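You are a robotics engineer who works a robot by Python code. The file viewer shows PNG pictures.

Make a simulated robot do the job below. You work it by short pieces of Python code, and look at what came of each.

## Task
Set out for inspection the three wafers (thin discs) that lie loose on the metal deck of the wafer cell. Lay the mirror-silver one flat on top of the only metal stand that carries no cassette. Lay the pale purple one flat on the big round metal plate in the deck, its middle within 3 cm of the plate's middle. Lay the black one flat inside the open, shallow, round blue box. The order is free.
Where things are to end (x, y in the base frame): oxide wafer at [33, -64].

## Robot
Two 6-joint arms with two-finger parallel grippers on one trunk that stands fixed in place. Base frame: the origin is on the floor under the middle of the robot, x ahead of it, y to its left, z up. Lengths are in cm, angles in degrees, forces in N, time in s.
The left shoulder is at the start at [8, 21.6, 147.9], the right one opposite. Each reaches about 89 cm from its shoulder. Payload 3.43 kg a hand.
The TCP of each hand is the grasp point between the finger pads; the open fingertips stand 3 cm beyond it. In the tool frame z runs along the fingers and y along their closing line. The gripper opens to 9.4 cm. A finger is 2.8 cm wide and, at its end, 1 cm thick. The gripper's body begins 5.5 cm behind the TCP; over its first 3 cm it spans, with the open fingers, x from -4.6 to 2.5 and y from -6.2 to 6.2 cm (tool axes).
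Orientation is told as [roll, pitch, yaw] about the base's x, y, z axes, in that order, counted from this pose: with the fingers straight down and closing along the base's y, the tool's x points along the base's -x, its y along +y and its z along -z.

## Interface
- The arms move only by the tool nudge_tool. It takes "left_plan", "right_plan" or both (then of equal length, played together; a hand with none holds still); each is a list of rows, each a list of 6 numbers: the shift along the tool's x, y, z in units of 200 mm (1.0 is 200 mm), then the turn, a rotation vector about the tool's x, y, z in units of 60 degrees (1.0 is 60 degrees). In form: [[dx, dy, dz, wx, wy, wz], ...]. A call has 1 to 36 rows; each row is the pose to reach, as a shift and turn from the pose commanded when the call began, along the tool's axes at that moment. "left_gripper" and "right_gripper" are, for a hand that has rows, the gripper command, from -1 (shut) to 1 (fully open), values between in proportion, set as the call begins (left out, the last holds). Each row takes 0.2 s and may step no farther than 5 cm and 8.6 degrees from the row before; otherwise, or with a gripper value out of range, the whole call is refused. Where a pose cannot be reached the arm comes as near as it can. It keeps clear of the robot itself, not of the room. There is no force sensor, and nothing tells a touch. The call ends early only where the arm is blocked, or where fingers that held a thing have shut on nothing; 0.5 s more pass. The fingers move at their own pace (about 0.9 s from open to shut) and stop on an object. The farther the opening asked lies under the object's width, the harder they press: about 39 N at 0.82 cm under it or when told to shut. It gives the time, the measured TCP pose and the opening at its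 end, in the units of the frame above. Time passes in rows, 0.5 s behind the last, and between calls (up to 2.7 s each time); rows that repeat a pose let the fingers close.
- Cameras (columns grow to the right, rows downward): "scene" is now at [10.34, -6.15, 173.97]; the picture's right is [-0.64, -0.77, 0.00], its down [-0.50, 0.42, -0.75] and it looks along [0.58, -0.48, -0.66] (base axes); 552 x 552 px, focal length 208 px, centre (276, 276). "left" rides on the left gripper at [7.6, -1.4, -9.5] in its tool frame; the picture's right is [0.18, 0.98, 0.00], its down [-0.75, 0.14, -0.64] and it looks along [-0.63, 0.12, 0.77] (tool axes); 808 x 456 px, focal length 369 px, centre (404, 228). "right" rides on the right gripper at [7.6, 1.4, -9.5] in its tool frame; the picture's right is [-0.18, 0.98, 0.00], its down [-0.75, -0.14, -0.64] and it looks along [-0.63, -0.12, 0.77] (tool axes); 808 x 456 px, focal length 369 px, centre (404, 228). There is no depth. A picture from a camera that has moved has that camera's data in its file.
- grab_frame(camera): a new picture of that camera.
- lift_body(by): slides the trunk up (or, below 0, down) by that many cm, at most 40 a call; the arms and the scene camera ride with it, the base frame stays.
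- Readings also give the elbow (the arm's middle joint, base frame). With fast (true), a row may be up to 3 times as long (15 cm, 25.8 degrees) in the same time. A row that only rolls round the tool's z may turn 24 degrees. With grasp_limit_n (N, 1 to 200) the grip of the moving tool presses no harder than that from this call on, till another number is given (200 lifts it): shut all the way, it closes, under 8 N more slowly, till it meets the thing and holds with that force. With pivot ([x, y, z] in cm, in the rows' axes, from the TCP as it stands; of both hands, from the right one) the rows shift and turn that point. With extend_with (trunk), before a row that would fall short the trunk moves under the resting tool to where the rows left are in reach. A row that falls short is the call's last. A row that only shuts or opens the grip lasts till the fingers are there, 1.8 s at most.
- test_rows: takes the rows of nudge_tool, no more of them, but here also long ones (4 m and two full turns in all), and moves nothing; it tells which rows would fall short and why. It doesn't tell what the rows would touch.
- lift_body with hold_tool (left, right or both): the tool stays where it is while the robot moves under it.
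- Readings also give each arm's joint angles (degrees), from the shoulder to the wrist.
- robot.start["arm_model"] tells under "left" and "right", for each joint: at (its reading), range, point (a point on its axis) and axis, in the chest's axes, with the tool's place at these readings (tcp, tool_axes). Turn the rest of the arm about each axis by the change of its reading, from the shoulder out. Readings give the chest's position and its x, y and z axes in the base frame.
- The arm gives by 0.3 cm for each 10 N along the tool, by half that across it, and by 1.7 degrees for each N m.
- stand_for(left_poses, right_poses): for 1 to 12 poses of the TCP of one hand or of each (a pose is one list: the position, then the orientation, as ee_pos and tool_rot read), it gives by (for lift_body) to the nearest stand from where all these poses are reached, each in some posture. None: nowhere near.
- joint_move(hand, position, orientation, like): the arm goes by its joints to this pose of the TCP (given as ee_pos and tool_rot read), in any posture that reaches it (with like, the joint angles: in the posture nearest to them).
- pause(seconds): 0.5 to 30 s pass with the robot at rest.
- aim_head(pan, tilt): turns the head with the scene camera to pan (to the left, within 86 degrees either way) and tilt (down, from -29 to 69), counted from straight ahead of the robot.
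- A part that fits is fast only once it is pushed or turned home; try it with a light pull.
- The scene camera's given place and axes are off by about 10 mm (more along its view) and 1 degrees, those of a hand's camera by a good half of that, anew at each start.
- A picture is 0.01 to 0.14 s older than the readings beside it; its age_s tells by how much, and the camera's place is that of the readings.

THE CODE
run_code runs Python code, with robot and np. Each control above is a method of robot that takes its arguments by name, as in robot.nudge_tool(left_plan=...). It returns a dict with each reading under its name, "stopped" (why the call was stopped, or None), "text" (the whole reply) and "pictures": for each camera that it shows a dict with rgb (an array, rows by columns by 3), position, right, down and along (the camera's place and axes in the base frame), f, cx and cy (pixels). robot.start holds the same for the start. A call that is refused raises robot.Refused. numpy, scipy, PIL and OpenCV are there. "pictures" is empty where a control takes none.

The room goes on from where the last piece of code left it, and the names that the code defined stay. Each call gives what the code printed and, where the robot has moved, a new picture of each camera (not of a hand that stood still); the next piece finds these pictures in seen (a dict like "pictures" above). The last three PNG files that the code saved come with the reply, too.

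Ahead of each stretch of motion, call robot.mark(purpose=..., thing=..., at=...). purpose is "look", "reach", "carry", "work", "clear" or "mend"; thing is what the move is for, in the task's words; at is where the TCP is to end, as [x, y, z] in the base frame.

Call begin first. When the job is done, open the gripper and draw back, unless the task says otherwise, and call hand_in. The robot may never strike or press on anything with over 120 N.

Request:
begin()

```text
The code runs in /workdir/runs/start0.
time: 0.0
left_ee_pos: [28.61, 21.53, 116.99]
left_tool_rot: [0.2, -88.7, -0.2]
left_width: 9.38
left_joint angles: [0.0, -62.1, 0.0, 140.3, 0.0, 10.7, 0.0]
left_elbow: [-22.32, 21.51, 127.69]
right_ee_pos: [68.33, -21.52, 116.13]
right_tool_rot: [0.0, 0.0, 0.0]
right_width: 9.41
right_joint angles: [0.0, 49.0, 0.0, 65.5, 0.0, -114.5, 0.0]
right_elbow: [37.9, -21.58, 127.01]
trunk travel left (down, up): [-81.1, 2.9]
chest position: [0.04, -0.07, 147.99]
chest axes: [[1.0, 0.0, -0.0001], [0.0, 1.0, 0.0], [0.0001, 0.0, 1.0]]
head pan, tilt: [-40.1, 41.2]
at 0 s; pictures: scene, right, left
```

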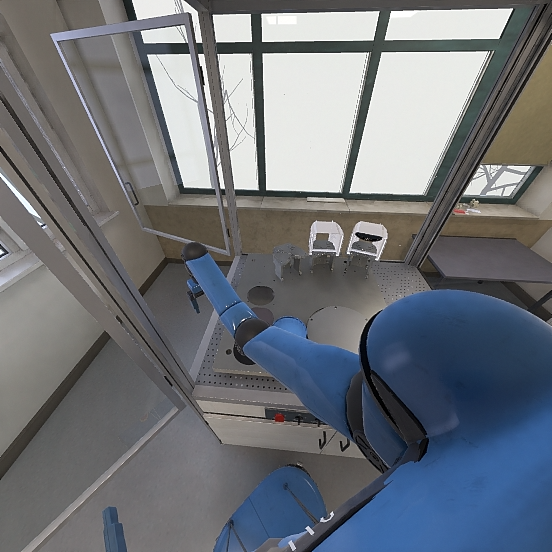

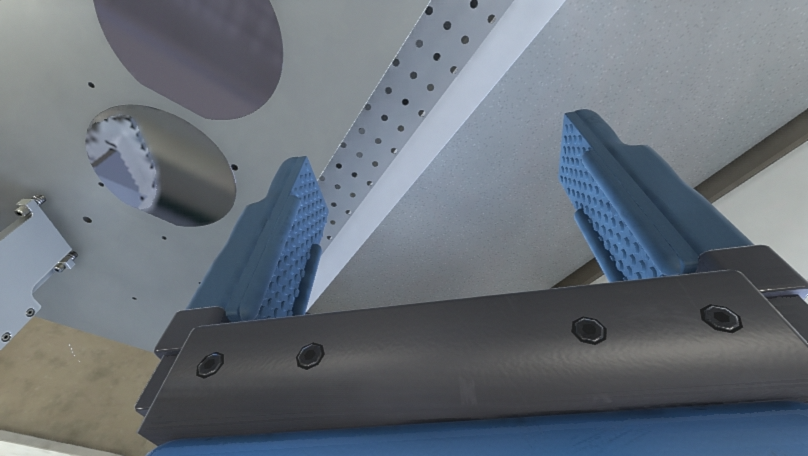

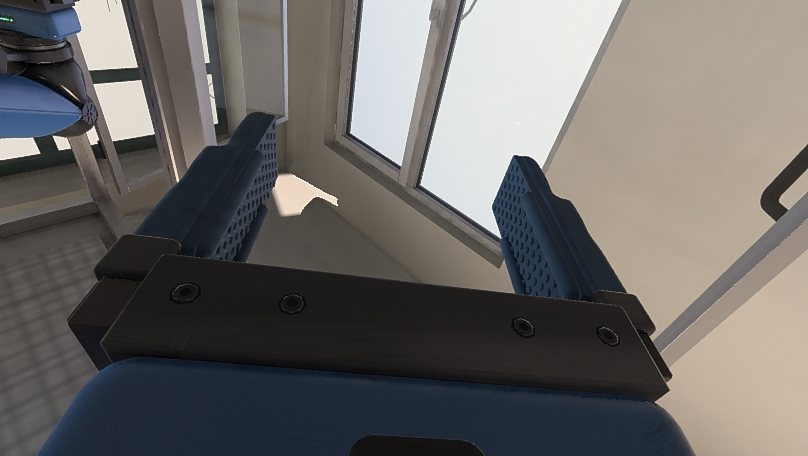

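```python
from PIL import Image
import json
s=robot.start
print({k:v for k,v in s.items() if k not in('pictures',)})
for c,p in s['pictures'].items():
    print(c,{k:v for k,v in p.items() if k!='rgb'})
im=Image.fromarray(s['pictures']['scene']['rgb'])
im.crop((170,190,450,470)).resize((1400,1400),Image.LANCZOS).save('a.png')
```

```text
{'stopped': None, 'text': 'time: 0.0\nleft_ee_pos: [28.61, 21.53, 116.99]\nleft_tool_rot: [0.2, -88.7, -0.2]\nleft_width: 9.38\nleft_joint angles: [0.0, -62.1, 0.0, 140.3, 0.0, 10.7, 0.0]\nleft_elbow: [-22.32, 21.51, 127.69]\nright_ee_pos: [68.33, -21.52, 116.13]\nright_tool_rot: [0.0, 0.0, 0.0]\nright_width: 9.41\nright_joint angles: [0.0, 49.0, 0.0, 65.5, 0.0, -114.5, 0.0]\nright_elbow: [37.9, -21.58, 127.01]\ntrunk travel left (down, up): [-81.1, 2.9]\nchest position: [0.04, -0.07, 147.99]\nchest axes: [[1.0, 0.0, -0.0001], [0.0, 1.0, 0.0], [0.0001, 0.0, 1.0]]\nhead pan, tilt: [-40.1, 41.2]', 'time': 0.0, 'left_ee_pos': [28.61, 21.53, 116.99], 'left_tool_rot': [0.2, -88.7, -0.2], 'left_width': 9.38, 'left_joint angles': [0.0, -62.1, 0.0, 140.3, 0.0, 10.7, 0.0], 'left_elbow': [-22.32, 21.51, 127.69], 'right_ee_pos': [68.33, -21.52, 116.13], 'right_tool_rot': [0.0, 0.0, 0.0], 'right_width': 9.41, 'right_joint angles': [0.0, 49.0, 0.0, 65.5, 0.0, -114.5, 0.0], 'right_elbow': [37.9, -21.58, 127.01], 'trunk travel left (down, up)': [-81.1, 2.9], 'chest position': [0.04, -0.07, 147.99], 'chest axes': [[1.0, 0.0, -0.0001], [0.0, 1.0, 0.0], [0.0001, 0.0, 1.0]], 'head pan, tilt': [-40.1, 41.2], 'arm_model': {'left': {'at': [0.0, -62.13, 0.0, 140.28, 0.0, 10.65, 0.0], 'range': [[-107.0, 107.0], [-66.0, 124.0], [0.0, 0.0], [2.0, 147.0], [-164.0, 164.0], [-115.0, 115.0], [-172.0, 172.0]], 'point': [[7.98, 21.56, 10.21], [7.98, 21.56, 0.02], [-1.63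, 21.56, -5.06], [-22.33, 21.56, -20.2], [-13.14, 21.56, -25.91], [7.99, 21.56, -30.34], [14.99, 21.56, -30.48]], 'axis': [[-0.0001, 0.0, 1.0], [0.0, -1.0, 0.0], [0.0, 0.0, 0.0], [0.0, -1.0, 0.0], [-0.9787, 0.0, 0.2052], [0.0, -1.0, -0.0001], [-0.9998, 0.0, 0.0207]], 'slides': [False, False, False, False, False, False, False], 'tcp': [28.49, 21.56, -30.76], 'tool_axes': [[-0.0207, 0.0001, -0.9998], [0.0, 1.0, 0.0001], [0.9998, 0.0, -0.0207]]}, 'right': {'at': [0.0, 49.01, 0.0, 65.53, 0.0, -114.54, 0.01], 'range': [[-107.0, 107.0], [-66.0, 124.0], [0.0, 0.0], [2.0, 147.0], [-164.0, 164.0], [-115.0, 115.0], [-172.0, 172.0]], 'point': [[7.98, -21.56, 10.21], [7.98, -21.56, 0.02], [16.19, -21.56, -7.11], [37.77, -21.56, -20.95], [48.55, -21.56, -20.1], [68.19, -21.56, -11.12], [68.19, -21.57, -18.12]], 'axis': [[0.0001, 0.0, -1.0], [0.0, -1.0, 0.0], [0.0, 0.0, 0.0], [0.0, -1.0, 0.0], [0.9096, 0.0, 0.4156], [0.0, -1.0, 0.0], [0.0002, 0.0, -1.0]], 'slides': [False, False, False, False, False, False, False], 'tcp': [68.19, -21.57, -31.62], 'tool_axes': [[-1.0, 0.0002, -0.0002], [0.0002, 1.0, 0.0], [0.0002, 0.0, -1.0]]}}}
scene {'position': array([ 10.34,  -6.15, 173.97]), 'right': array([-6.437e-01, -7.653e-01,  1.000e-04]), 'down': array([-0.5043,  0.4241, -0.7522]), 'along': array([ 0.5756, -0.4842, -0.6589]), 'f': 207.5, 'cx': 276.0, 'cy': 276.0, 'age_s': 0.025}
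right {'position': array([ 60.6 , -20.15, 125.73]), 'right': array([ 1.839e-01,  9.830e-01, -1.000e-04]), 'down': array([ 0.7527, -0.1407,  0.6432]), 'along': array([ 0.6322, -0.1183, -0.7657]), 'f': 368.8, 'cx': 404.0, 'cy': 228.0, 'age_s': 0.03}
left {'position': array([ 18.79,  20.06, 109.68]), 'right': array([-0.0036,  0.9826, -0.1856]), 'down': array([-0.626 ,  0.1425,  0.7666]), 'along': array([0.7798, 0.1189, 0.6147]), 'f': 368.8, 'cx': 404.0, 'cy': 228.0, 'age_s': 0.047}
at 0 s; pictures: a.png
```

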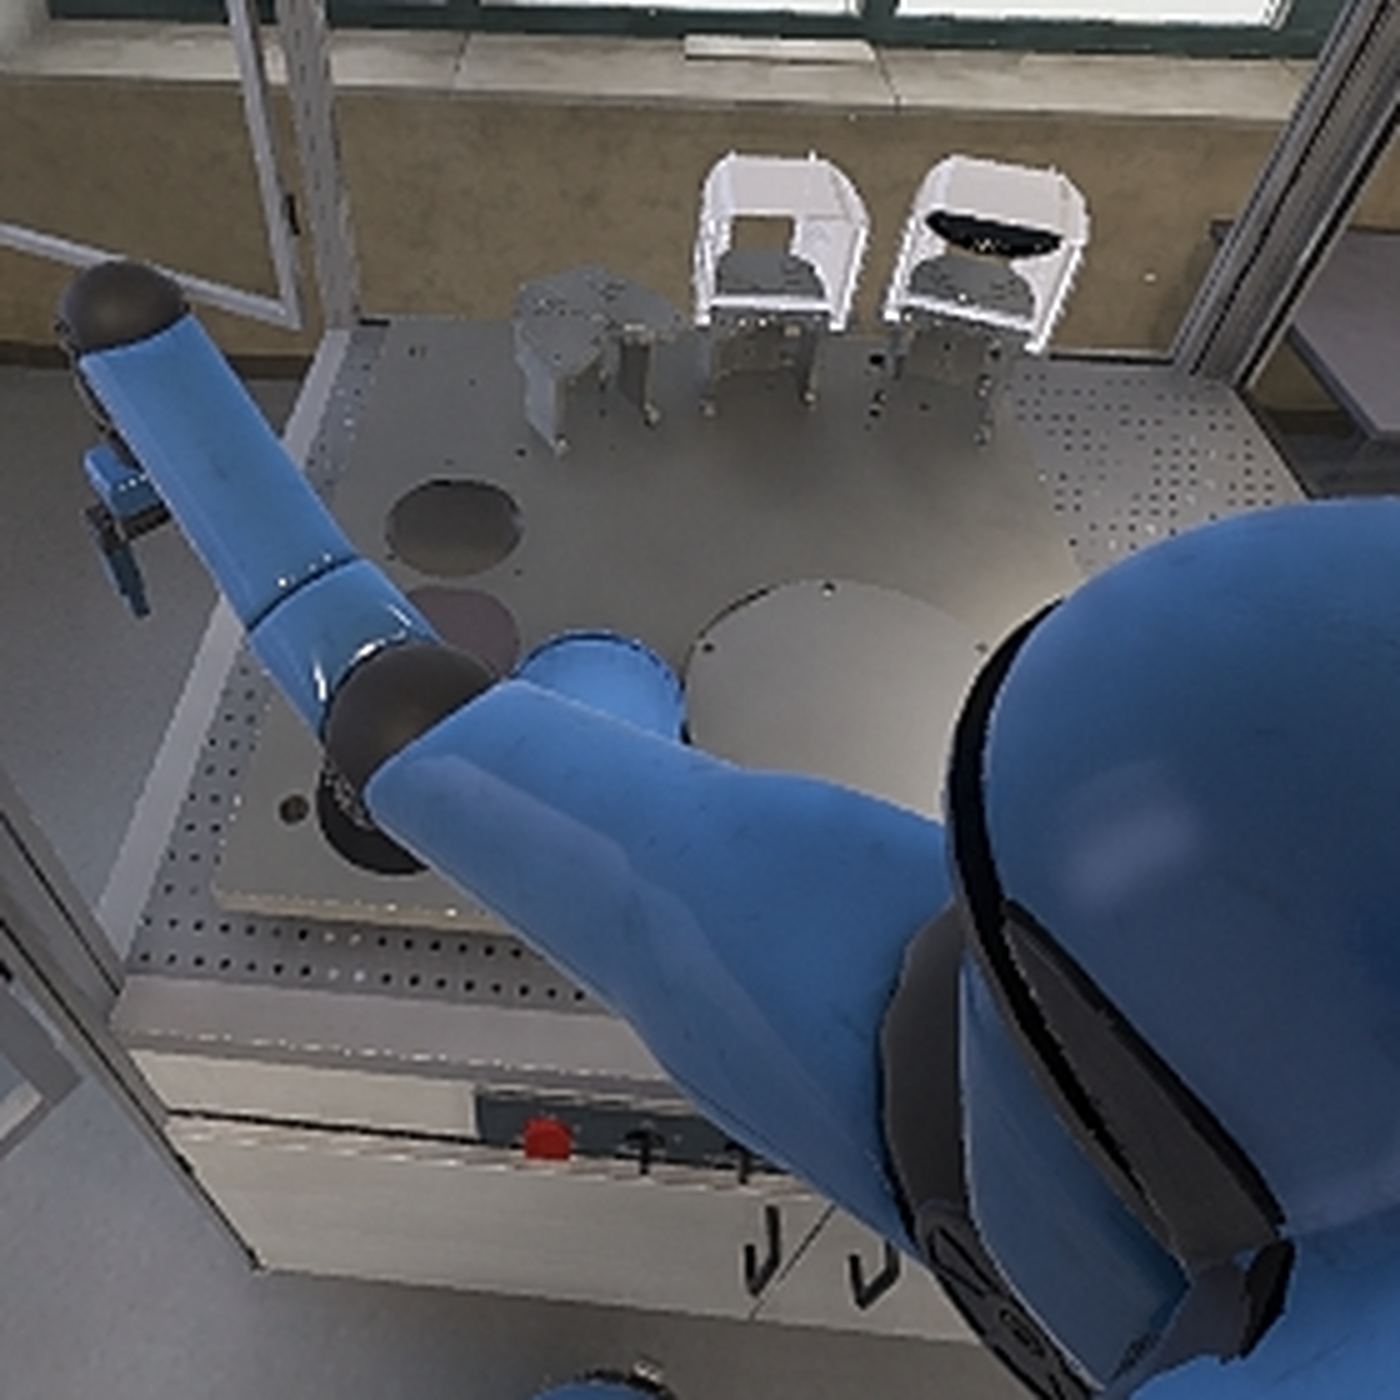

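```python
import cv2
def ray(p,u,v):
    d=np.array(p['along'])+np.array(p['right'])*(u-p['cx'])/p['f']+np.array(p['down'])*(v-p['cy'])/p['f']
    return np.array(p['position'],float),d/np.linalg.norm(d)
def onz(p,u,v,z):
    o,d=ray(p,u,v); return o+d*(z-o[2])/d[2]
def tri(*obs):
    A=np.zeros((3,3));b=np.zeros(3);R=[]
    for p,u,v in obs:
        o,d=ray(p,u,v);M=np.eye(3)-np.outer(d,d);A+=M;b+=M@o;R.append((o,M))
    x=np.linalg.solve(A,b)
    return x,[float(np.linalg.norm(M@(x-o))) for o,M in R]
def proj(p,X):
    d=np.array(X,float)-p['position']; z=d@p['along']
    return np.array([p['cx']+p['f']*(d@p['right'])/z,p['cy']+p['f']*(d@p['down'])/z]).T
def crop(p,box,k,name,gamma=1.0):
    a=p['rgb']
    if gamma!=1: a=(255*(a/255.)**gamma).astype(np.uint8)
    im=Image.fromarray(a).crop(box); im.resize((im.width*k,im.height*k),Image.LANCZOS).save(name)
np.set_printoptions(precision=2,suppress=True)
S0=s['pictures']['scene'];R0=s['pictures']['right'];L0=s['pictures']['left']
print(tri((S0,260.6,295.4),(R0,160,165)))
crop(R0,(0,0,404,456),3,'b.png')
crop(R0,(0,0,808,456),2,'c.png')
crop(S0,(0,0,552,552),3,'d.png',0.75)
```

```text
(array([ 76.16, -50.4 ,  90.42]), [0.19482214271112314, 0.1948221427111166])
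at 0 s; pictures: b.png, c.png, d.png
```

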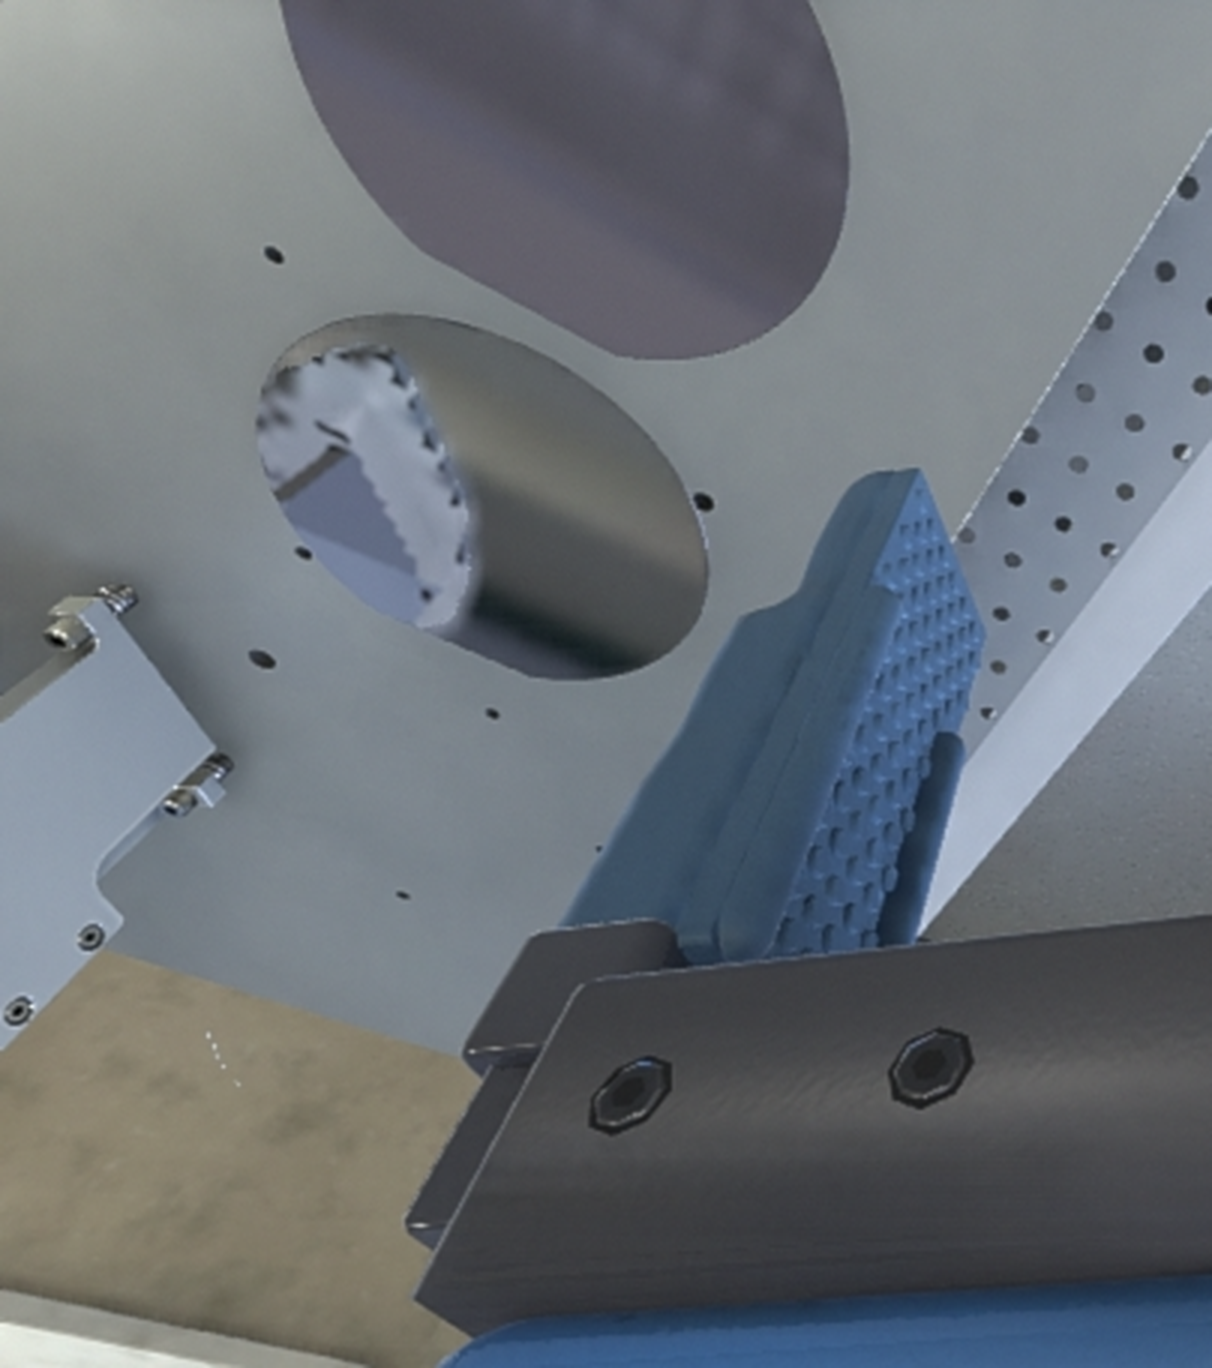

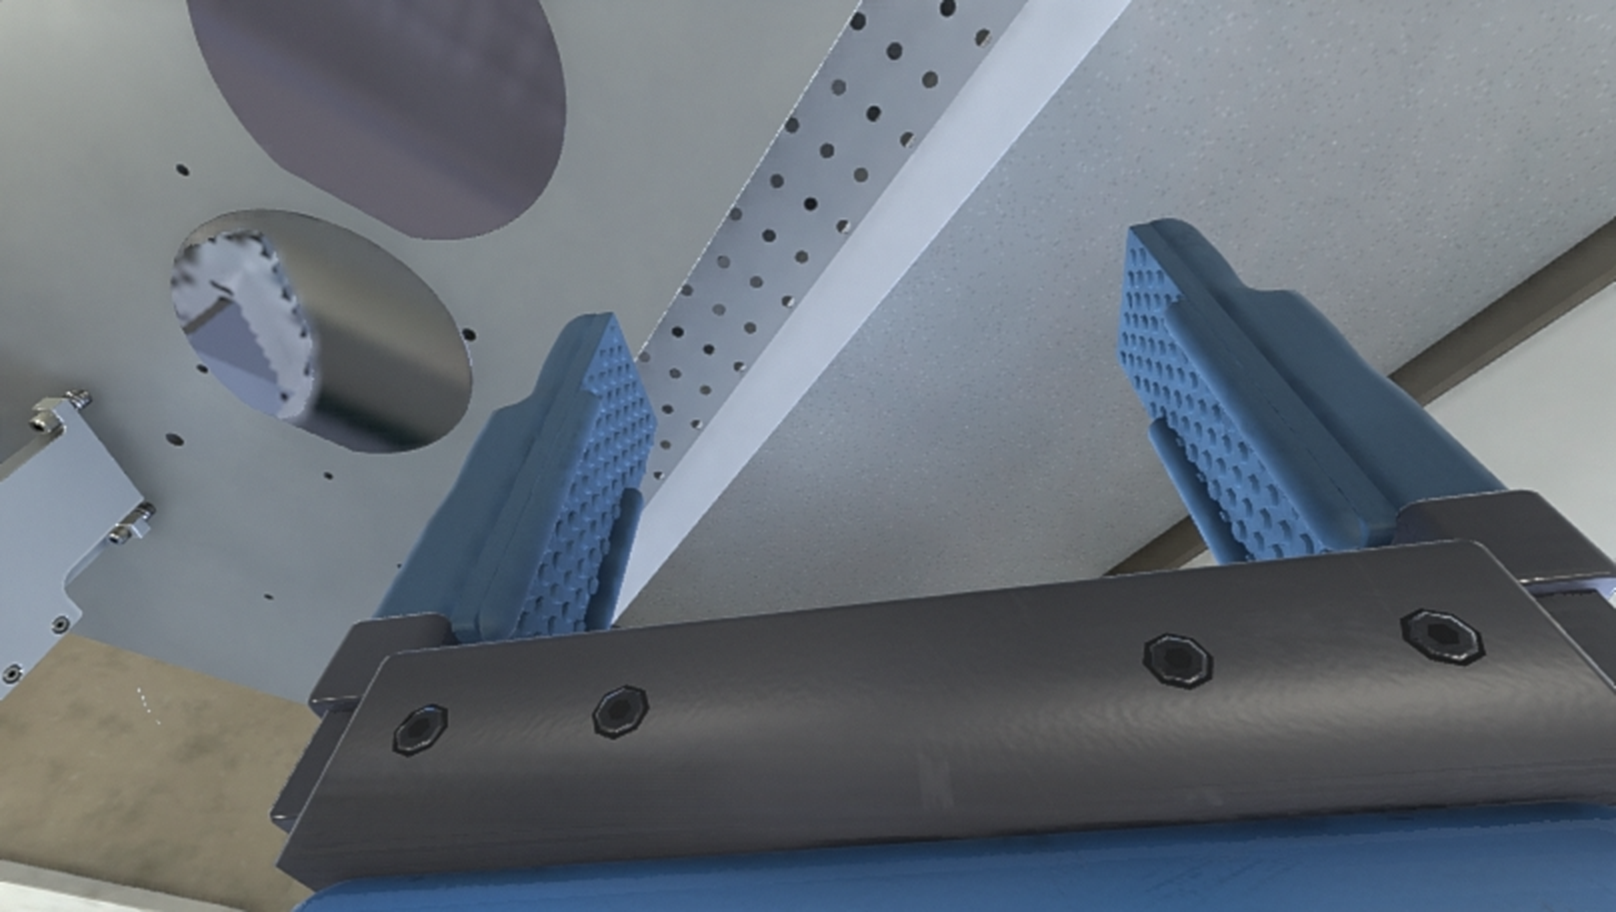

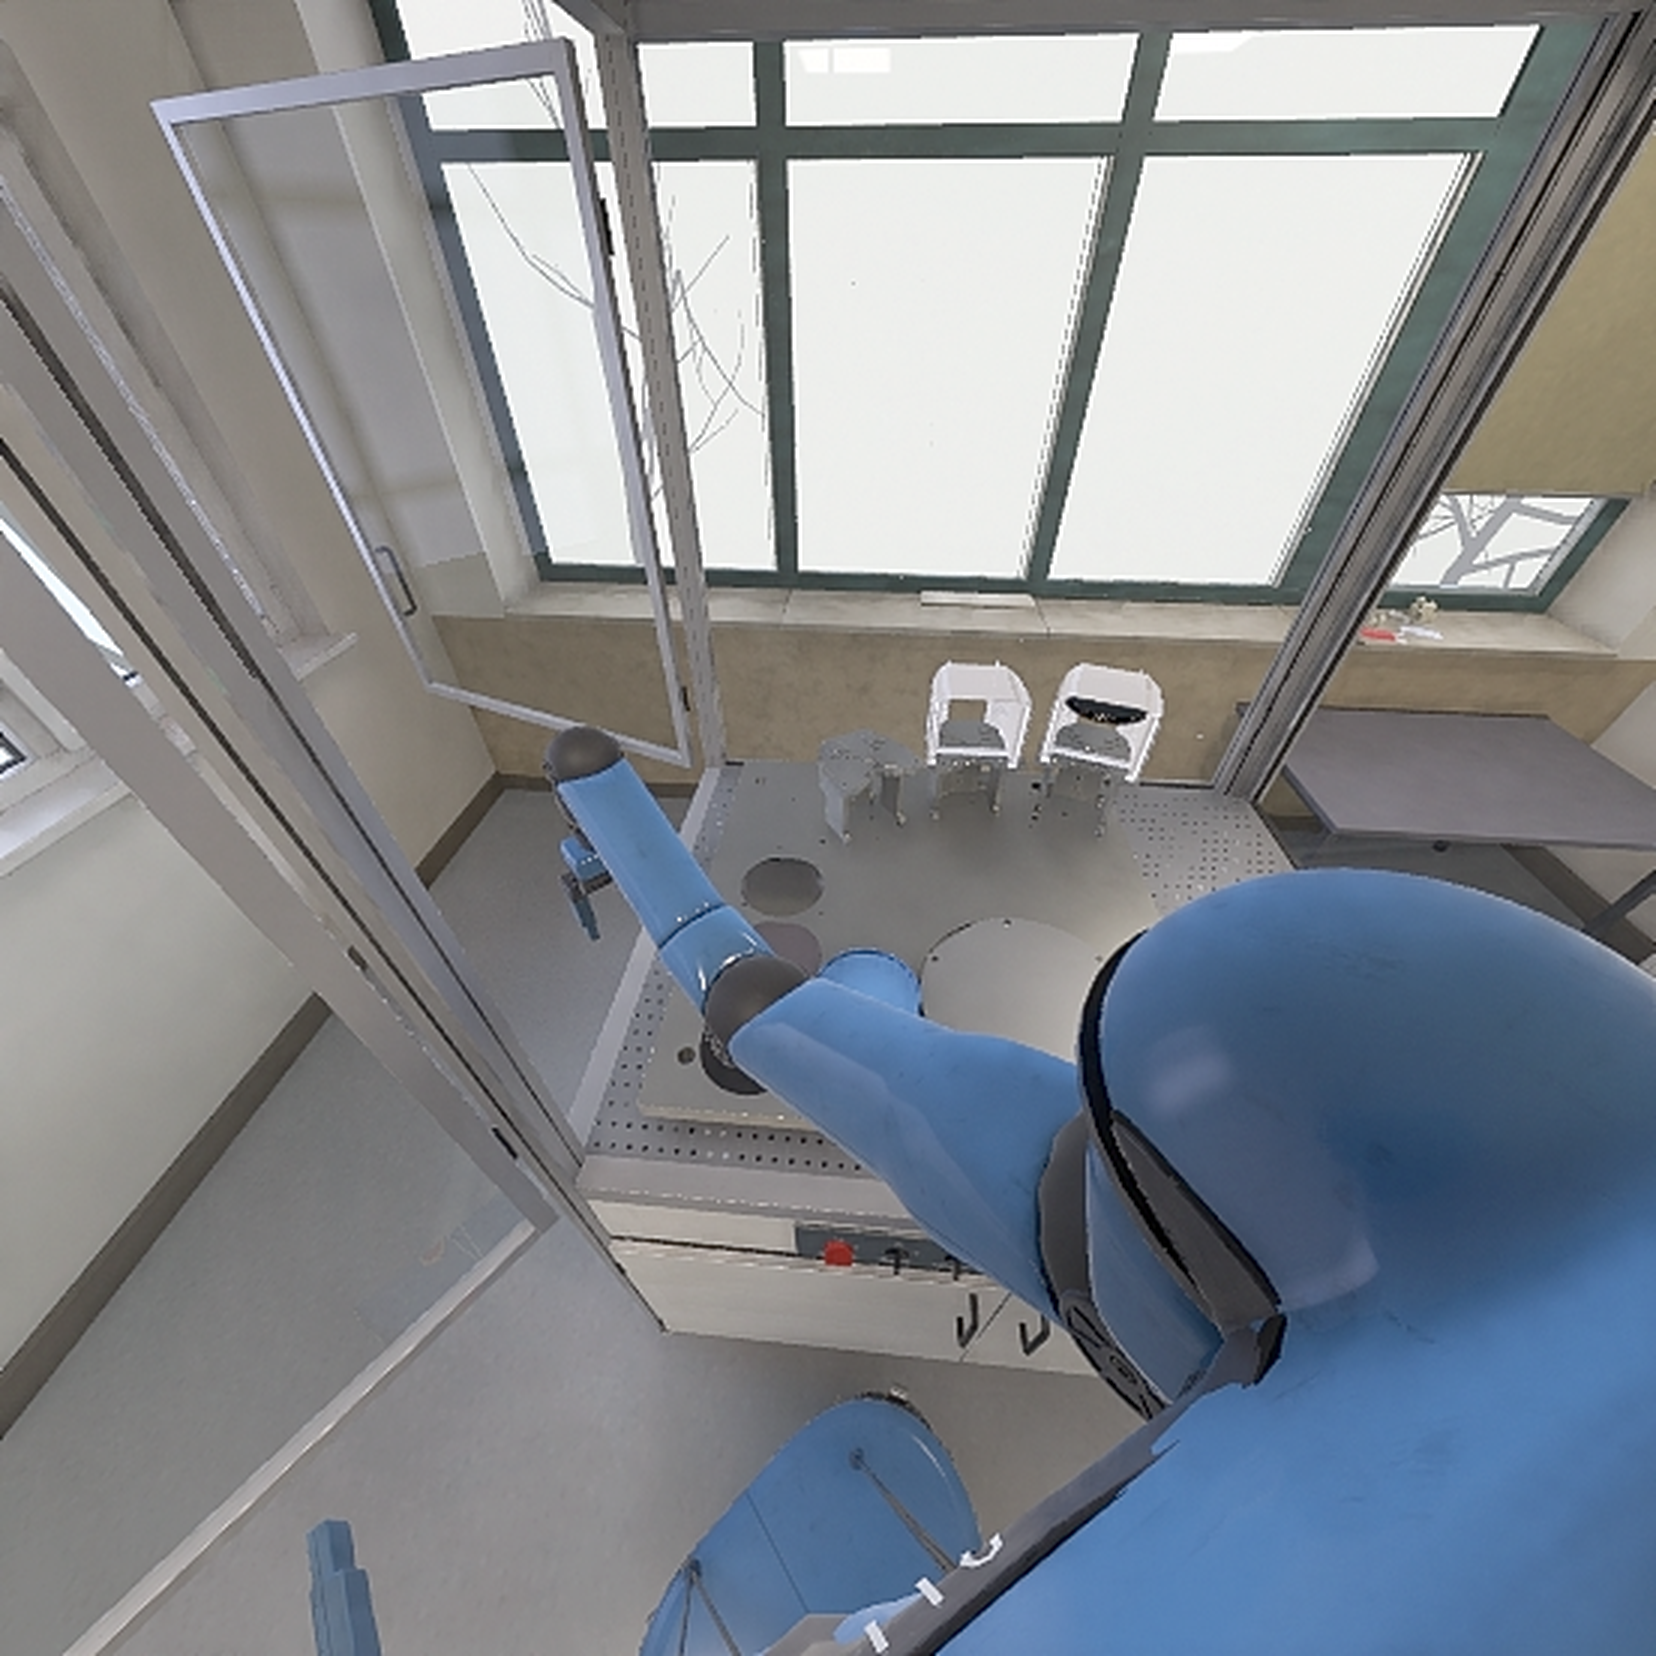

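```python
def ortho(p,z,xr,yr,k=10,name=None,gamma=1.0,grid=10):
    # image: up = +x, left = +y
    xs=np.arange(xr[1],xr[0],-1/k); ys=np.arange(yr[1],yr[0],-1/k)
    Y,X=np.meshgrid(ys,xs)
    P=np.stack([X,Y,np.full_like(X,z)],-1)-p['position']
    zz=P@p['along']; zz=np.where(zz>0.1,zz,np.nan)
    u=p['cx']+p['f']*(P@p['right'])/zz-0.5; v=p['cy']+p['f']*(P@p['down'])/zz-0.5
    a=p['rgb']
    if gamma!=1: a=(255*(a/255.)**gamma).astype(np.uint8)
    im=cv2.remap(np.ascontiguousarray(a),np.nan_to_num(u,nan=-10).astype(np.float32),np.nan_to_num(v,nan=-10).astype(np.float32),cv2.INTER_CUBIC)
    if grid:
        ov=im.copy()
        for x in np.arange(np.ceil(xr[0]/grid)*grid,xr[1],grid):
            r=int(round((xr[1]-x)*k)); cv2.line(ov,(0,r),(im.shape[1],r),(255,255,0),1); cv2.putText(im,'%g'%x,(2,r-2),0,0.5,(255,0,0),1);cv2.putText(ov,'%g'%x,(2,r-2),0,0.5,(255,0,0),1)
        for y in np.arange(np.ceil(yr[0]/grid)*grid,yr[1],grid):
            c=int(round((yr[1]-y)*k)); cv2.line(ov,(c,0),(c,im.shape[0]),(255,255,0),1); cv2.putText(im,'%g'%y,(c+2,14),0,0.5,(255,0,0),1);cv2.putText(ov,'%g'%y,(c+2,14),0,0.5,(255,0,0),1)
        im=cv2.addWeighted(im,0.7,ov,0.3,0)
    if name: Image.fromarray(im).save(name)
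    return im
ortho(S0,90.4,(-10,130),(-130,20),9,'a.png',0.8)
ortho(R0,90.4,(40,120),(-90,0),14,'b.png');
```

```text
at 0 s; pictures: a.png, b.png
```

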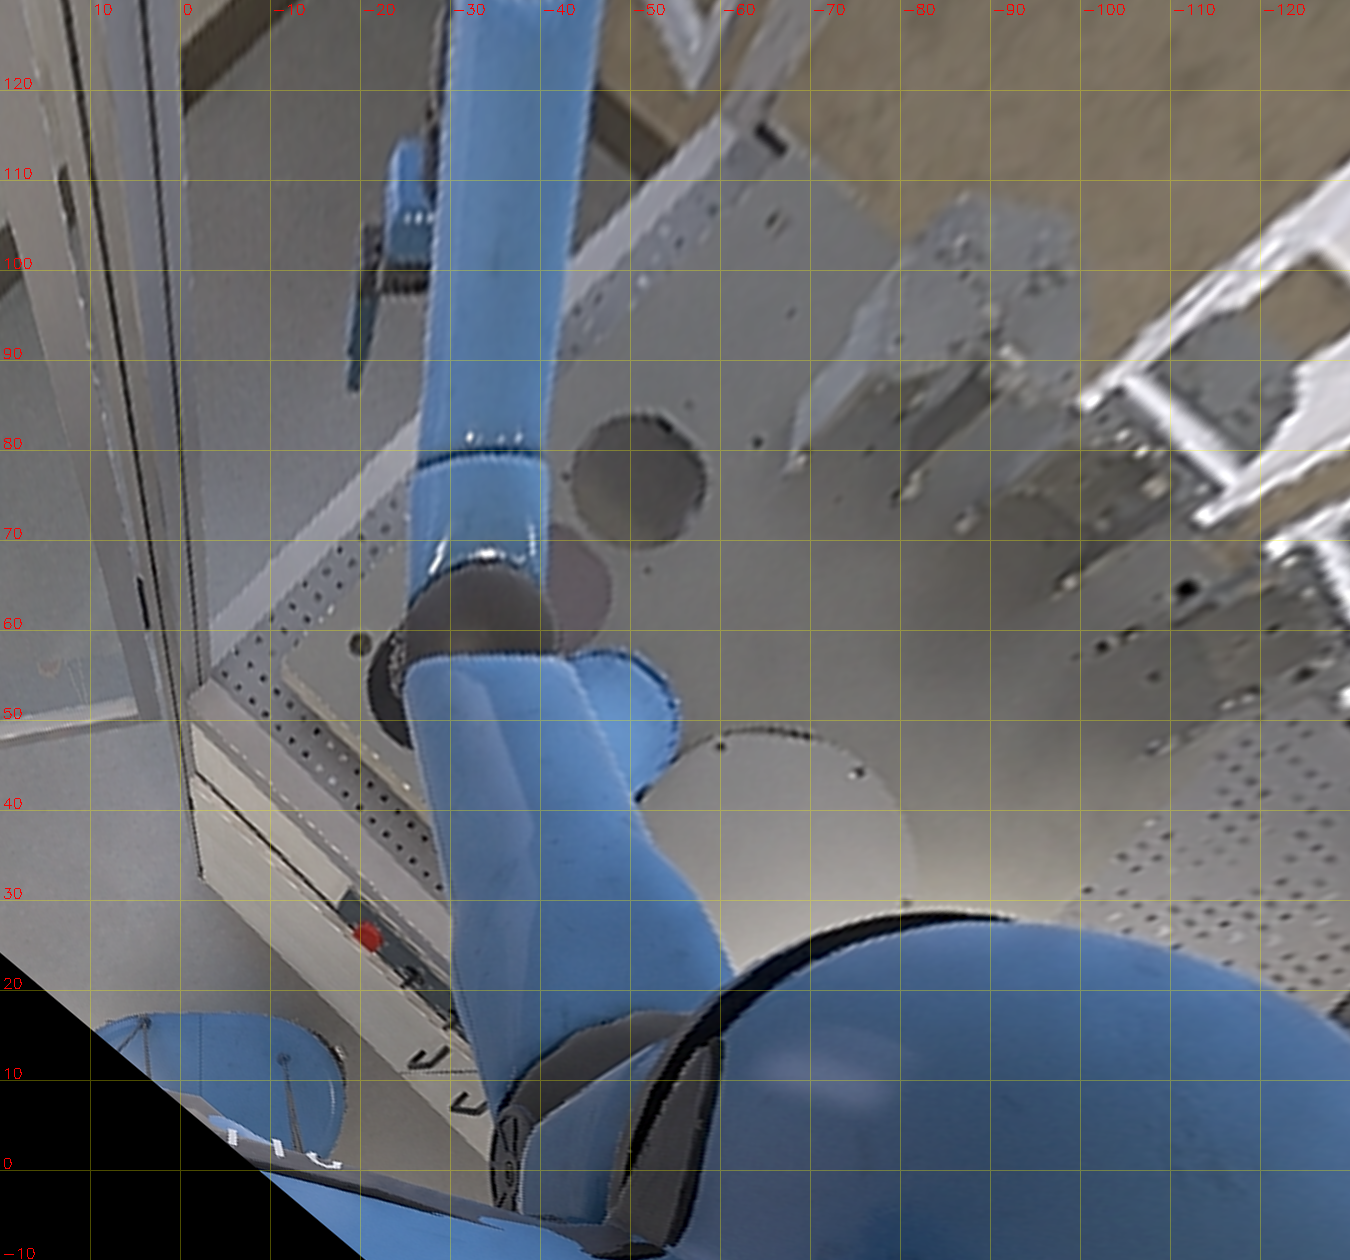

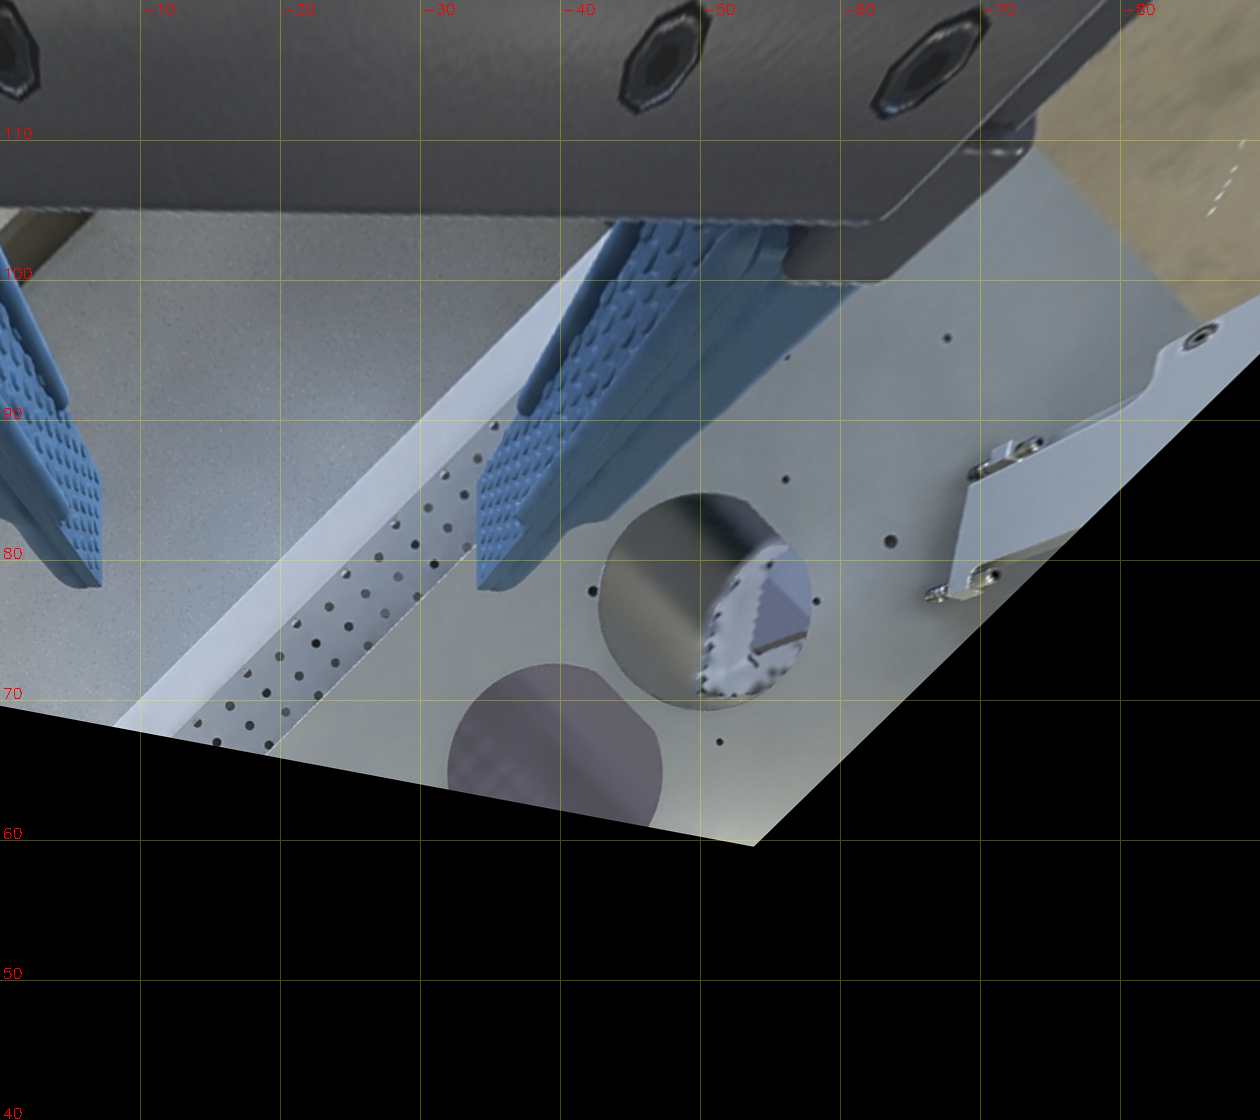

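```python
from scipy.spatial.transform import Rotation as Rot, Slerp
from scipy.optimize import least_squares
AM=s['arm_model']['right']
RB=np.diag([-1.,1,-1])
def rpy2R(r): return Rot.from_euler('xyz',r,degrees=True).as_matrix()@RB
def R2rpy(R): return Rot.from_matrix(R@RB).as_euler('xyz',degrees=True)
def fk(q,chest):
    R=np.eye(3);t=np.zeros(3);pts=[]
    for i in range(7):
        p=np.array(AM['point'][i]);ax=np.array(AM['axis'][i])
        pts.append(R@p+t+chest)
        if np.linalg.norm(ax)<.5: continue
        Ri=Rot.from_rotvec(ax/np.linalg.norm(ax)*np.radians(q[i]-AM['at'][i])).as_matrix()
        t=t+R@(p-Ri@p);R=R@Ri
    return R@np.array(AM['tcp'])+t+chest,R@np.array(AM['tool_axes']).T,np.array(pts)
IDX=[0,1,3,4,5,6]
LO=np.array([AM['range'][i][0] for i in IDX]);HI=np.array([AM['range'][i][1] for i in IDX])
def ik(P,R,q0,cz=148):
    ch=np.array([0.04,-0.07,cz])
    def full(x):
        q=np.zeros(7);q[IDX]=x;return q
    def f(x):
        p,r,_=fk(full(x),ch)
        return np.r_[p-P,20*Rot.from_matrix(r@R.T).as_rotvec()]
    r=least_squares(f,np.clip(np.array(q0,float)[IDX],LO+.01,HI-.01),bounds=(LO,HI))
    q=full(r.x);return q,np.linalg.norm(r.fun),fk(q,ch)[2]
UP=np.array([0,0,1.])
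def hd(h): return np.array([np.cos(np.radians(h)),np.sin(np.radians(h)),0])
def RT(head,tilt,flip=False):
    a=hd(head);t=np.radians(tilt)
    z=a*np.cos(t)-UP*np.sin(t);y=UP*np.cos(t)+a*np.sin(t)
    if flip:y=-y
    return np.stack([np.cross(y,z),y,z],1)
print(rpy2R(s['left_tool_rot']).T)
for flip in (False,True):
    q=s['right_joint angles'];print('flip',flip)
    for P,h,t,cz in [((58,-28,110),-45,90,148),((55,-30,94),-45,90,148),((47,-24,94),-45,90,148),((42,-19,100),-45,60,148),((40,-17,97),-45,30,148),((42,-21,94),-45,12,148),((42,-21,91),-45,0,148),
                 ((44,-42,98),-45,20,148),((44,-42,98),-45,50,148),((29,-57,96),-60,20,148),((29,-57,96),-60,50,148),((77,-50,94),-45,90,148),((77,-50,94),-45,60,135),((77,-50,94),-45,50,135),((76,-72,102),-40,5,120)]:
        q,e,pts=ik(np.array(P,float),RT(h,t,flip),q,cz)
        print(P,h,t,cz,q.round(0),round(e,2),'elbow',pts[3].round(0),'wrist',pts[5].round(0))
```

```text
[[-0.02  0.   -1.  ]
 [ 0.    1.    0.  ]
 [ 1.    0.   -0.02]]
flip False
(58, -28, 110) -45 90 148 [   7.   28.    0.   91.   -0. -115.  128.] 1.66 elbow [ 28. -24. 118.] wrist [ 57. -28. 130.]
(55, -30, 94) -45 90 148 [ 10.  20.   0.  76.  -0. -95. 125.] 0.0 elbow [ 24. -24. 115.] wrist [ 55. -30. 114.]
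(47, -24, 94) -45 90 148 [   3.    5.    0.   95.   -0. -101.  132.] 0.0 elbow [ 15. -22. 112.] wrist [ 47. -24. 114.]
(42, -19, 100) -45 60 148 [-20. -10.   0. 118. -27. -94. 150.] 0.0 elbow [  5. -23. 112.] wrist [ 35. -12. 118.]
(40, -17, 97) -45 30 148 [-39. -15.   0. 106. -57. -86. 172.] 1.95 elbow [  4. -25. 112.] wrist [ 28.  -5. 109.]
(42, -21, 94) -45 12 148 [-32. -15.   0.  97. -69. -74. 172.] 5.7 elbow [  3. -25. 112.] wrist [ 29.  -8. 104.]
(42, -21, 91) -45 0 148 [-33. -14.   0.  90. -76. -74. 172.] 9.5 elbow [  4. -24. 112.] wrist [ 29.  -8. 101.]
(44, -42, 98) -45 20 148 [ 17. -18.   0. 101. -61. -30. 158.] 0.0 elbow [  1. -19. 112.] wrist [ 30. -28. 105.]
(44, -42, 98) -45 50 148 [ 23. -11.   0. 111. -16. -63. 115.] 0.0 elbow [  5. -20. 112.] wrist [ 35. -33. 114.]
(29, -57, 96) -60 20 148 [ 59. -20.   0.  99.  -7.  -9.  98.] 0.0 elbow [  4. -14. 113.] wrist [ 19. -40. 103.]
(29, -57, 96) -60 50 148 [ 59. -12.   0. 109.  -1. -56.  91.] 0.0 elbow [  6. -18. 112.] wrist [ 22. -46. 112.]
(77, -50, 94) -45 90 148 [ 22.  57.   0.  12.  -0. -53. 113.] 10.24 elbow [ 38. -34. 132.] wrist [ 65. -45. 117.]
(77, -50, 94) -45 60 135 [ 19.  64.   0.  12. -16. -49. 124.] 0.71 elbow [ 40. -33. 123.] wrist [ 69. -43. 112.]
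(77, -50, 94) -45 50 135 [ 18.  54.   0.  31. -23. -50. 127.] 0.0 elbow [ 38. -31. 117.] wrist [ 68. -41. 110.]
(76, -72, 102) -40 5 120 [ 35.  57.   0.  41. -20. -14. 110.] 0.0 elbow [ 34. -40. 103.] wrist [ 60. -59. 104.]
flip True
(58, -28, 110) -45 90 148 [   7.   28.    0.   91.   -0. -115.  -52.] 1.66 elbow [ 28. -24. 118.] wrist [ 57. -28. 130.]
(55, -30, 94) -45 90 148 [ 10.  20.   0.  76.  -0. -95. -55.] 0.0 elbow [ 24. -24. 115.] wrist [ 55. -30. 114.]
(47, -24, 94) -45 90 148 [   3.    5.    0.   95.   -0. -101.  -48.] 0.0 elbow [ 15. -22. 112.] wrist [ 47. -24. 114.]
(42, -19, 100) -45 60 148 [-20. -10.   0. 118. -27. -94. -30.] 0.0 elbow [  5. -23. 112.] wrist [ 35. -12. 118.]
(40, -17, 97) -45 30 148 [-42. -15.   0. 103. -60. -86.  -0.] 0.0 elbow [  4. -25. 112.] wrist [ 27.  -4. 107.]
(42, -21, 94) -45 12 148 [-37. -12.   0.  84. -81. -79.  17.] 0.0 elbow [  5. -24. 112.] wrist [28. -7. 98.]
(42, -21, 91) -45 0 148 [-38.  -6.   0.  62. -94. -84.  34.] 0.0 elbow [  8. -21. 112.] wrist [28. -7. 91.]
(44, -42, 98) -45 20 148 [ 17. -18.   0. 101. -61. -30. -22.] 0.0 elbow [  1. -19. 112.] wrist [ 30. -28. 105.]
(44, -42, 98) -45 50 148 [ 22. -11.   0. 111. -16. -63. -65.] 0.0 elbow [  5. -20. 112.] wrist [ 35. -33. 114.]
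(29, -57, 96) -60 20 148 [ 59. -20.   0.  99.  -8.  -9. -82.] 0.0 elbow [  4. -14. 113.] wrist [ 19. -40. 103.]
(29, -57, 96) -60 50 148 [ 59. -12.   0. 109.  -1. -56. -89.] 0.0 elbow [  6. -18. 112.] wrist [ 22. -46. 112.]
(77, -50, 94) -45 90 148 [ 22.  57.   0.  12.  -0. -53. -67.] 10.24 elbow [ 38. -34. 132.] wrist [ 65. -45. 117.]
(77, -50, 94) -45 60 135 [ 19.  64.   0.  12. -16. -49. -56.] 0.71 elbow [ 40. -33. 123.] wrist [ 69. -43. 112.]
(77, -50, 94) -45 50 135 [ 18.  54.   0.  31. -23. -50. -53.] 0.0 elbow [ 38. -31. 117.] wrist [ 68. -41. 110.]
(76, -72, 102) -40 5 120 [ 35.  57.   0.  41. -20. -14. -70.] 0.0 elbow [ 34. -40. 103.] wrist [ 60. -59. 104.]
at 0 s; pictures: none, as the robot has not moved
```

```python
CMD=[np.array(s['right_ee_pos'],float),rpy2R(s['right_tool_rot'])]
LAST=s;LOG=[];PICS=[(R0,s)];SCN=[S0]
def RF(h,t): return RT(h,t,True)
def rows_of(poses):
    P0,R0_=CMD
    return [list(map(float,np.r_[R0_.T@(np.array(P)-P0)/20,np.degrees(Rot.from_matrix(R0_.T@R).as_rotvec())/60])) for P,R in poses]
def path(wps,v=3.5,w=7.0,smooth=0,start=None):
    # eased path through way points; v cm and w degrees a row at most
    pts=[tuple(start or CMD)]+[(np.array(P,float),R) for P,R in wps]
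    L=[max(np.linalg.norm(b[0]-a[0])/v,np.degrees(Rot.from_matrix(a[1].T@b[1]).magnitude())/w,1e-3) for a,b in zip(pts,pts[1:])]
    T=np.r_[0,np.cumsum(L)];n=max(2,int(np.ceil(T[-1]+1.5)))
    wt=np.ones(n)
    if n>=4: wt[[0,-1]]=.45;wt[[1,-2]]=.8
    ss=np.minimum(np.cumsum(wt)/wt.sum()*T[-1],T[-1])
    sl=Slerp(T,Rot.from_matrix([p[1] for p in pts]));PP=np.array([p[0] for p in pts])
    out=[]
    for x in ss:
        h=min(smooth,x,T[-1]-x);xs=np.clip(np.linspace(x-h,x+h,9),0,T[-1])
        out.append((np.array([np.interp(xs,T,PP[:,i]).mean() for i in range(3)]),sl(xs).mean().as_matrix()))
    return out
def gw(width): return float(np.clip(width/9.4*2-1,-1,1))
def report(r):
    global LAST;LAST=r
    P=np.array(r['right_ee_pos']);R=rpy2R(r['right_tool_rot'])
    print('t',r['time'],'stopped',r['stopped'],'pos',P,'err',P-CMD[0],'roterr',np.degrees(Rot.from_matrix(R@CMD[1].T).as_rotvec()),'w',r['right_width'],'q',r['right_joint angles'],'chest',r['chest position'][2])
    LOG.append((CMD[0].copy(),CMD[1].copy(),P,R))
def go(poses,width=None,**kw):
    a=dict(right_plan=rows_of(poses),**kw)
    if width is not None:a['right_gripper']=gw(width)
    r=robot.nudge_tool(**a)
    CMD[0],CMD[1]=np.array(poses[-1][0],float),poses[-1][1]
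    report(r)
    if r['stopped']:print(r['text'])
    if 'right' in r['pictures']:PICS.append((r['pictures']['right'],r))
    if 'scene' in r['pictures']:SCN.append(r['pictures']['scene'])
    return r
def test(poses):
    r=robot.test_rows(right_plan=rows_of(poses));print(len(poses),r['text'])
pl=path([((54,-33,105),RF(-45,90))])
test(pl)
robot.mark(purpose='reach',thing='black wafer',at=[54,-33,105])
r=go(pl,width=5)
print(r['text'],r['pictures'].keys())
```

```text
8 right hand would fall short: row 2, 3, 4, 5, 6 (row 2: joint 5 at its end (1 is at the shoulder); short by 1.8 cm and 4.0 degrees; another posture of the arm reaches the last pose; with extend_with the robot looks for a place from which the rows are in reach)
t 1.1 stopped None pos [ 66.76 -22.87 114.9 ] err [12.76 10.13  9.9 ] roterr [  0.04  -0.09 -40.1 ] w 5.02 q [1.2, 45.5, 0.0, 69.8, 0.0, -115.2, -6.1] chest 147.99
time: 1.1
left_ee_pos: [28.65, 21.57, 116.95]
left_tool_rot: [-0.5, -88.8, 0.4]
left_width: 9.38
left_joint angles: [0.0, -62.1, 0.0, 140.2, 0.0, 10.6, 0.0]
left_elbow: [-22.32, 21.51, 127.69]
right_ee_pos: [66.76, -22.87, 114.9]
right_tool_rot: [0.0, -0.1, 4.9]
right_width: 5.02
right_joint angles: [1.2, 45.5, 0.0, 69.8, 0.0, -115.2, -6.1]
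right_elbow: [36.4, -22.16, 125.37]
right hand out of reach, approached as far as the arm can: row 2 (row 2: joint 5 at its end (1 is at the shoulder); short by 1.9 cm and 4.0 degrees)
right joints allow a turn about the tool's z of: [170.0, -160.0]
trunk travel left (down, up): [-81.1, 2.9]
chest position: [0.06, -0.03, 147.99]
chest axes: [[1.0, 0.0, -0.0003], [0.0, 1.0, -0.0003], [0.0003, 0.0003, 1.0]]
head pan, tilt: [-40.1, 41.2] dict_keys([])
at 1 s; pictures: scene, right
```

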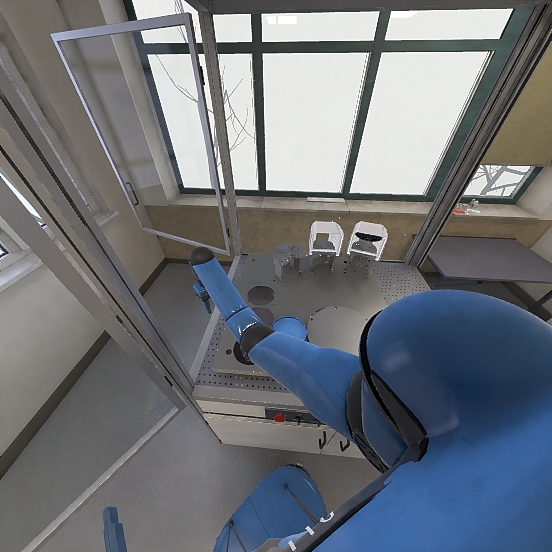

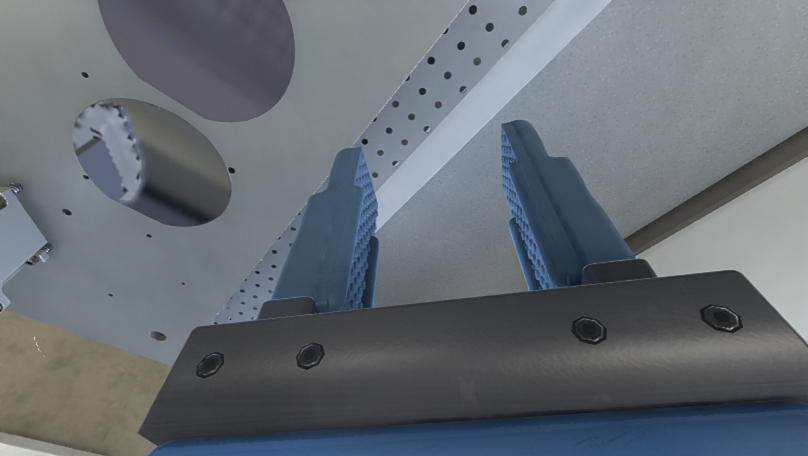

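```python
def sync(r=None):
    r=r or LAST
    CMD[0],CMD[1]=np.array(r['right_ee_pos'],float),rpy2R(r['right_tool_rot'])
def snap():
    p=robot.grab_frame(camera='right')['pictures']['right'];PICS.append((p,LAST))
    SCN.append(robot.grab_frame(camera='scene')['pictures']['scene']);print('pic',len(PICS)-1);return p
def test(poses):
    r=robot.test_rows(right_plan=rows_of(poses));ok='short' not in r['text'] or 'no row' in r['text'].lower()
    print(len(poses),r['text']);return ok
def go(poses,width=None,check=True,**kw):
    if check and not test(poses): raise RuntimeError('not reachable')
    a=dict(right_plan=rows_of(poses),**kw)
    if width is not None:a['right_gripper']=gw(width)
    r=robot.nudge_tool(**a)
    CMD[0],CMD[1]=np.array(poses[-1][0],float),poses[-1][1]
    report(r);snap()
    if r['stopped'] or 'out of reach' in r['text']:
        print(r['text']);sync();raise RuntimeError('ended early')
    return r
sync();snap()
pl=path([((63,-26,108.5),RF(-70,90)),((55,-33,104),RF(-45,90))],smooth=1)
robot.mark(purpose='reach',thing='black wafer',at=[55,-33,104])
r=go(pl,width=5)
```

```text
pic 1
8 every row is in reach
t 3.1 stopped None pos [ 55.22 -32.86 104.  ] err [0.22 0.14 0.  ] roterr [ 0.21 -0.21 -0.  ] w 5.02 q [13.6, 23.1, 0.0, 88.9, 0.3, -111.8, -58.5] chest 147.99
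pic 2
at 3 s; pictures: scene, right
```

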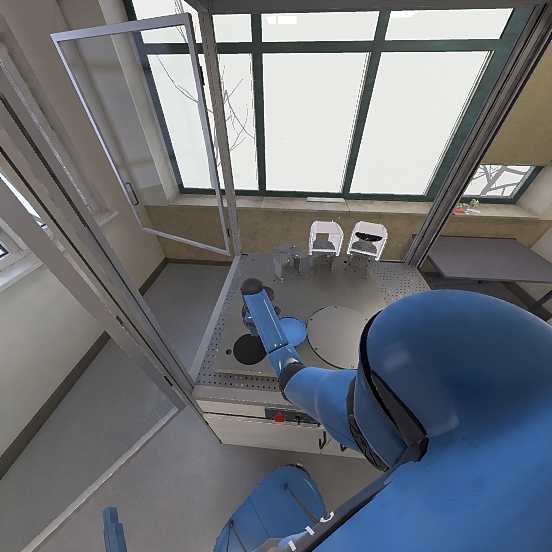

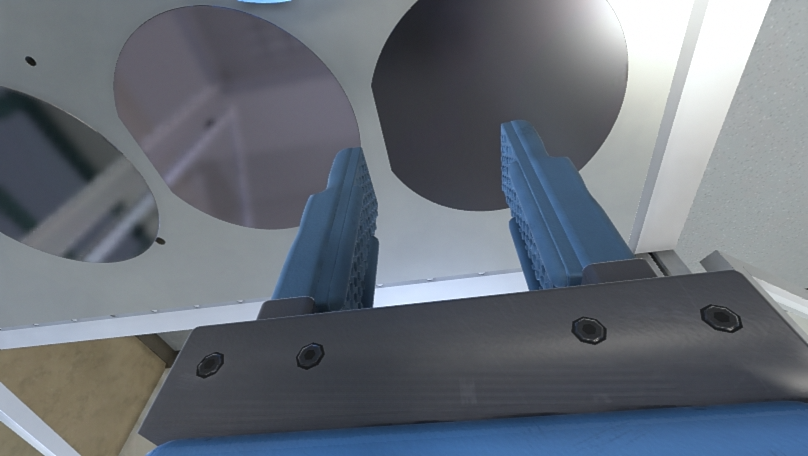

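```python
R1=PICS[1][0];R2=PICS[2][0]
def blob(p,u,v,r=7):
    g=p['rgb'].astype(float).mean(2);u=int(u);v=int(v)
    w=g[v-r:v+r+1,u-r:u+r+1];w=np.clip(np.median(w)-w-0.3*(np.median(w)-w.min()),0,None)
    yy,xx=np.mgrid[v-r:v+r+1,u-r:u+r+1]
    return p,(w*xx).sum()/w.sum()+.5,(w*yy).sum()/w.sum()+.5
print(tri(blob(R0,91,85),blob(R1,85,75),blob(R2,30,61,9)))
print(tri((R0,234.6,167.3),(R1,232.2,170.5),(R2,161,241.3)))
ortho(R2,91,(35,95),(-65,-5),22,'a.png',grid=5)
ortho(SCN[-1],91,(10,100),(-90,10),14,'b.png',0.8)
crop(SCN[-1],(180,240,380,440),7,'c.png',0.8)
```

```text
(array([ 67.16, -52.07,  89.65]), [0.03024947487447047, 0.026697234880271953, 0.017823774754295998])
(array([ 77.77, -42.28,  90.35]), [0.057400225240458444, 0.02806417925474774, 0.08537895580680917])
at 3 s; pictures: a.png, b.png, c.png
```

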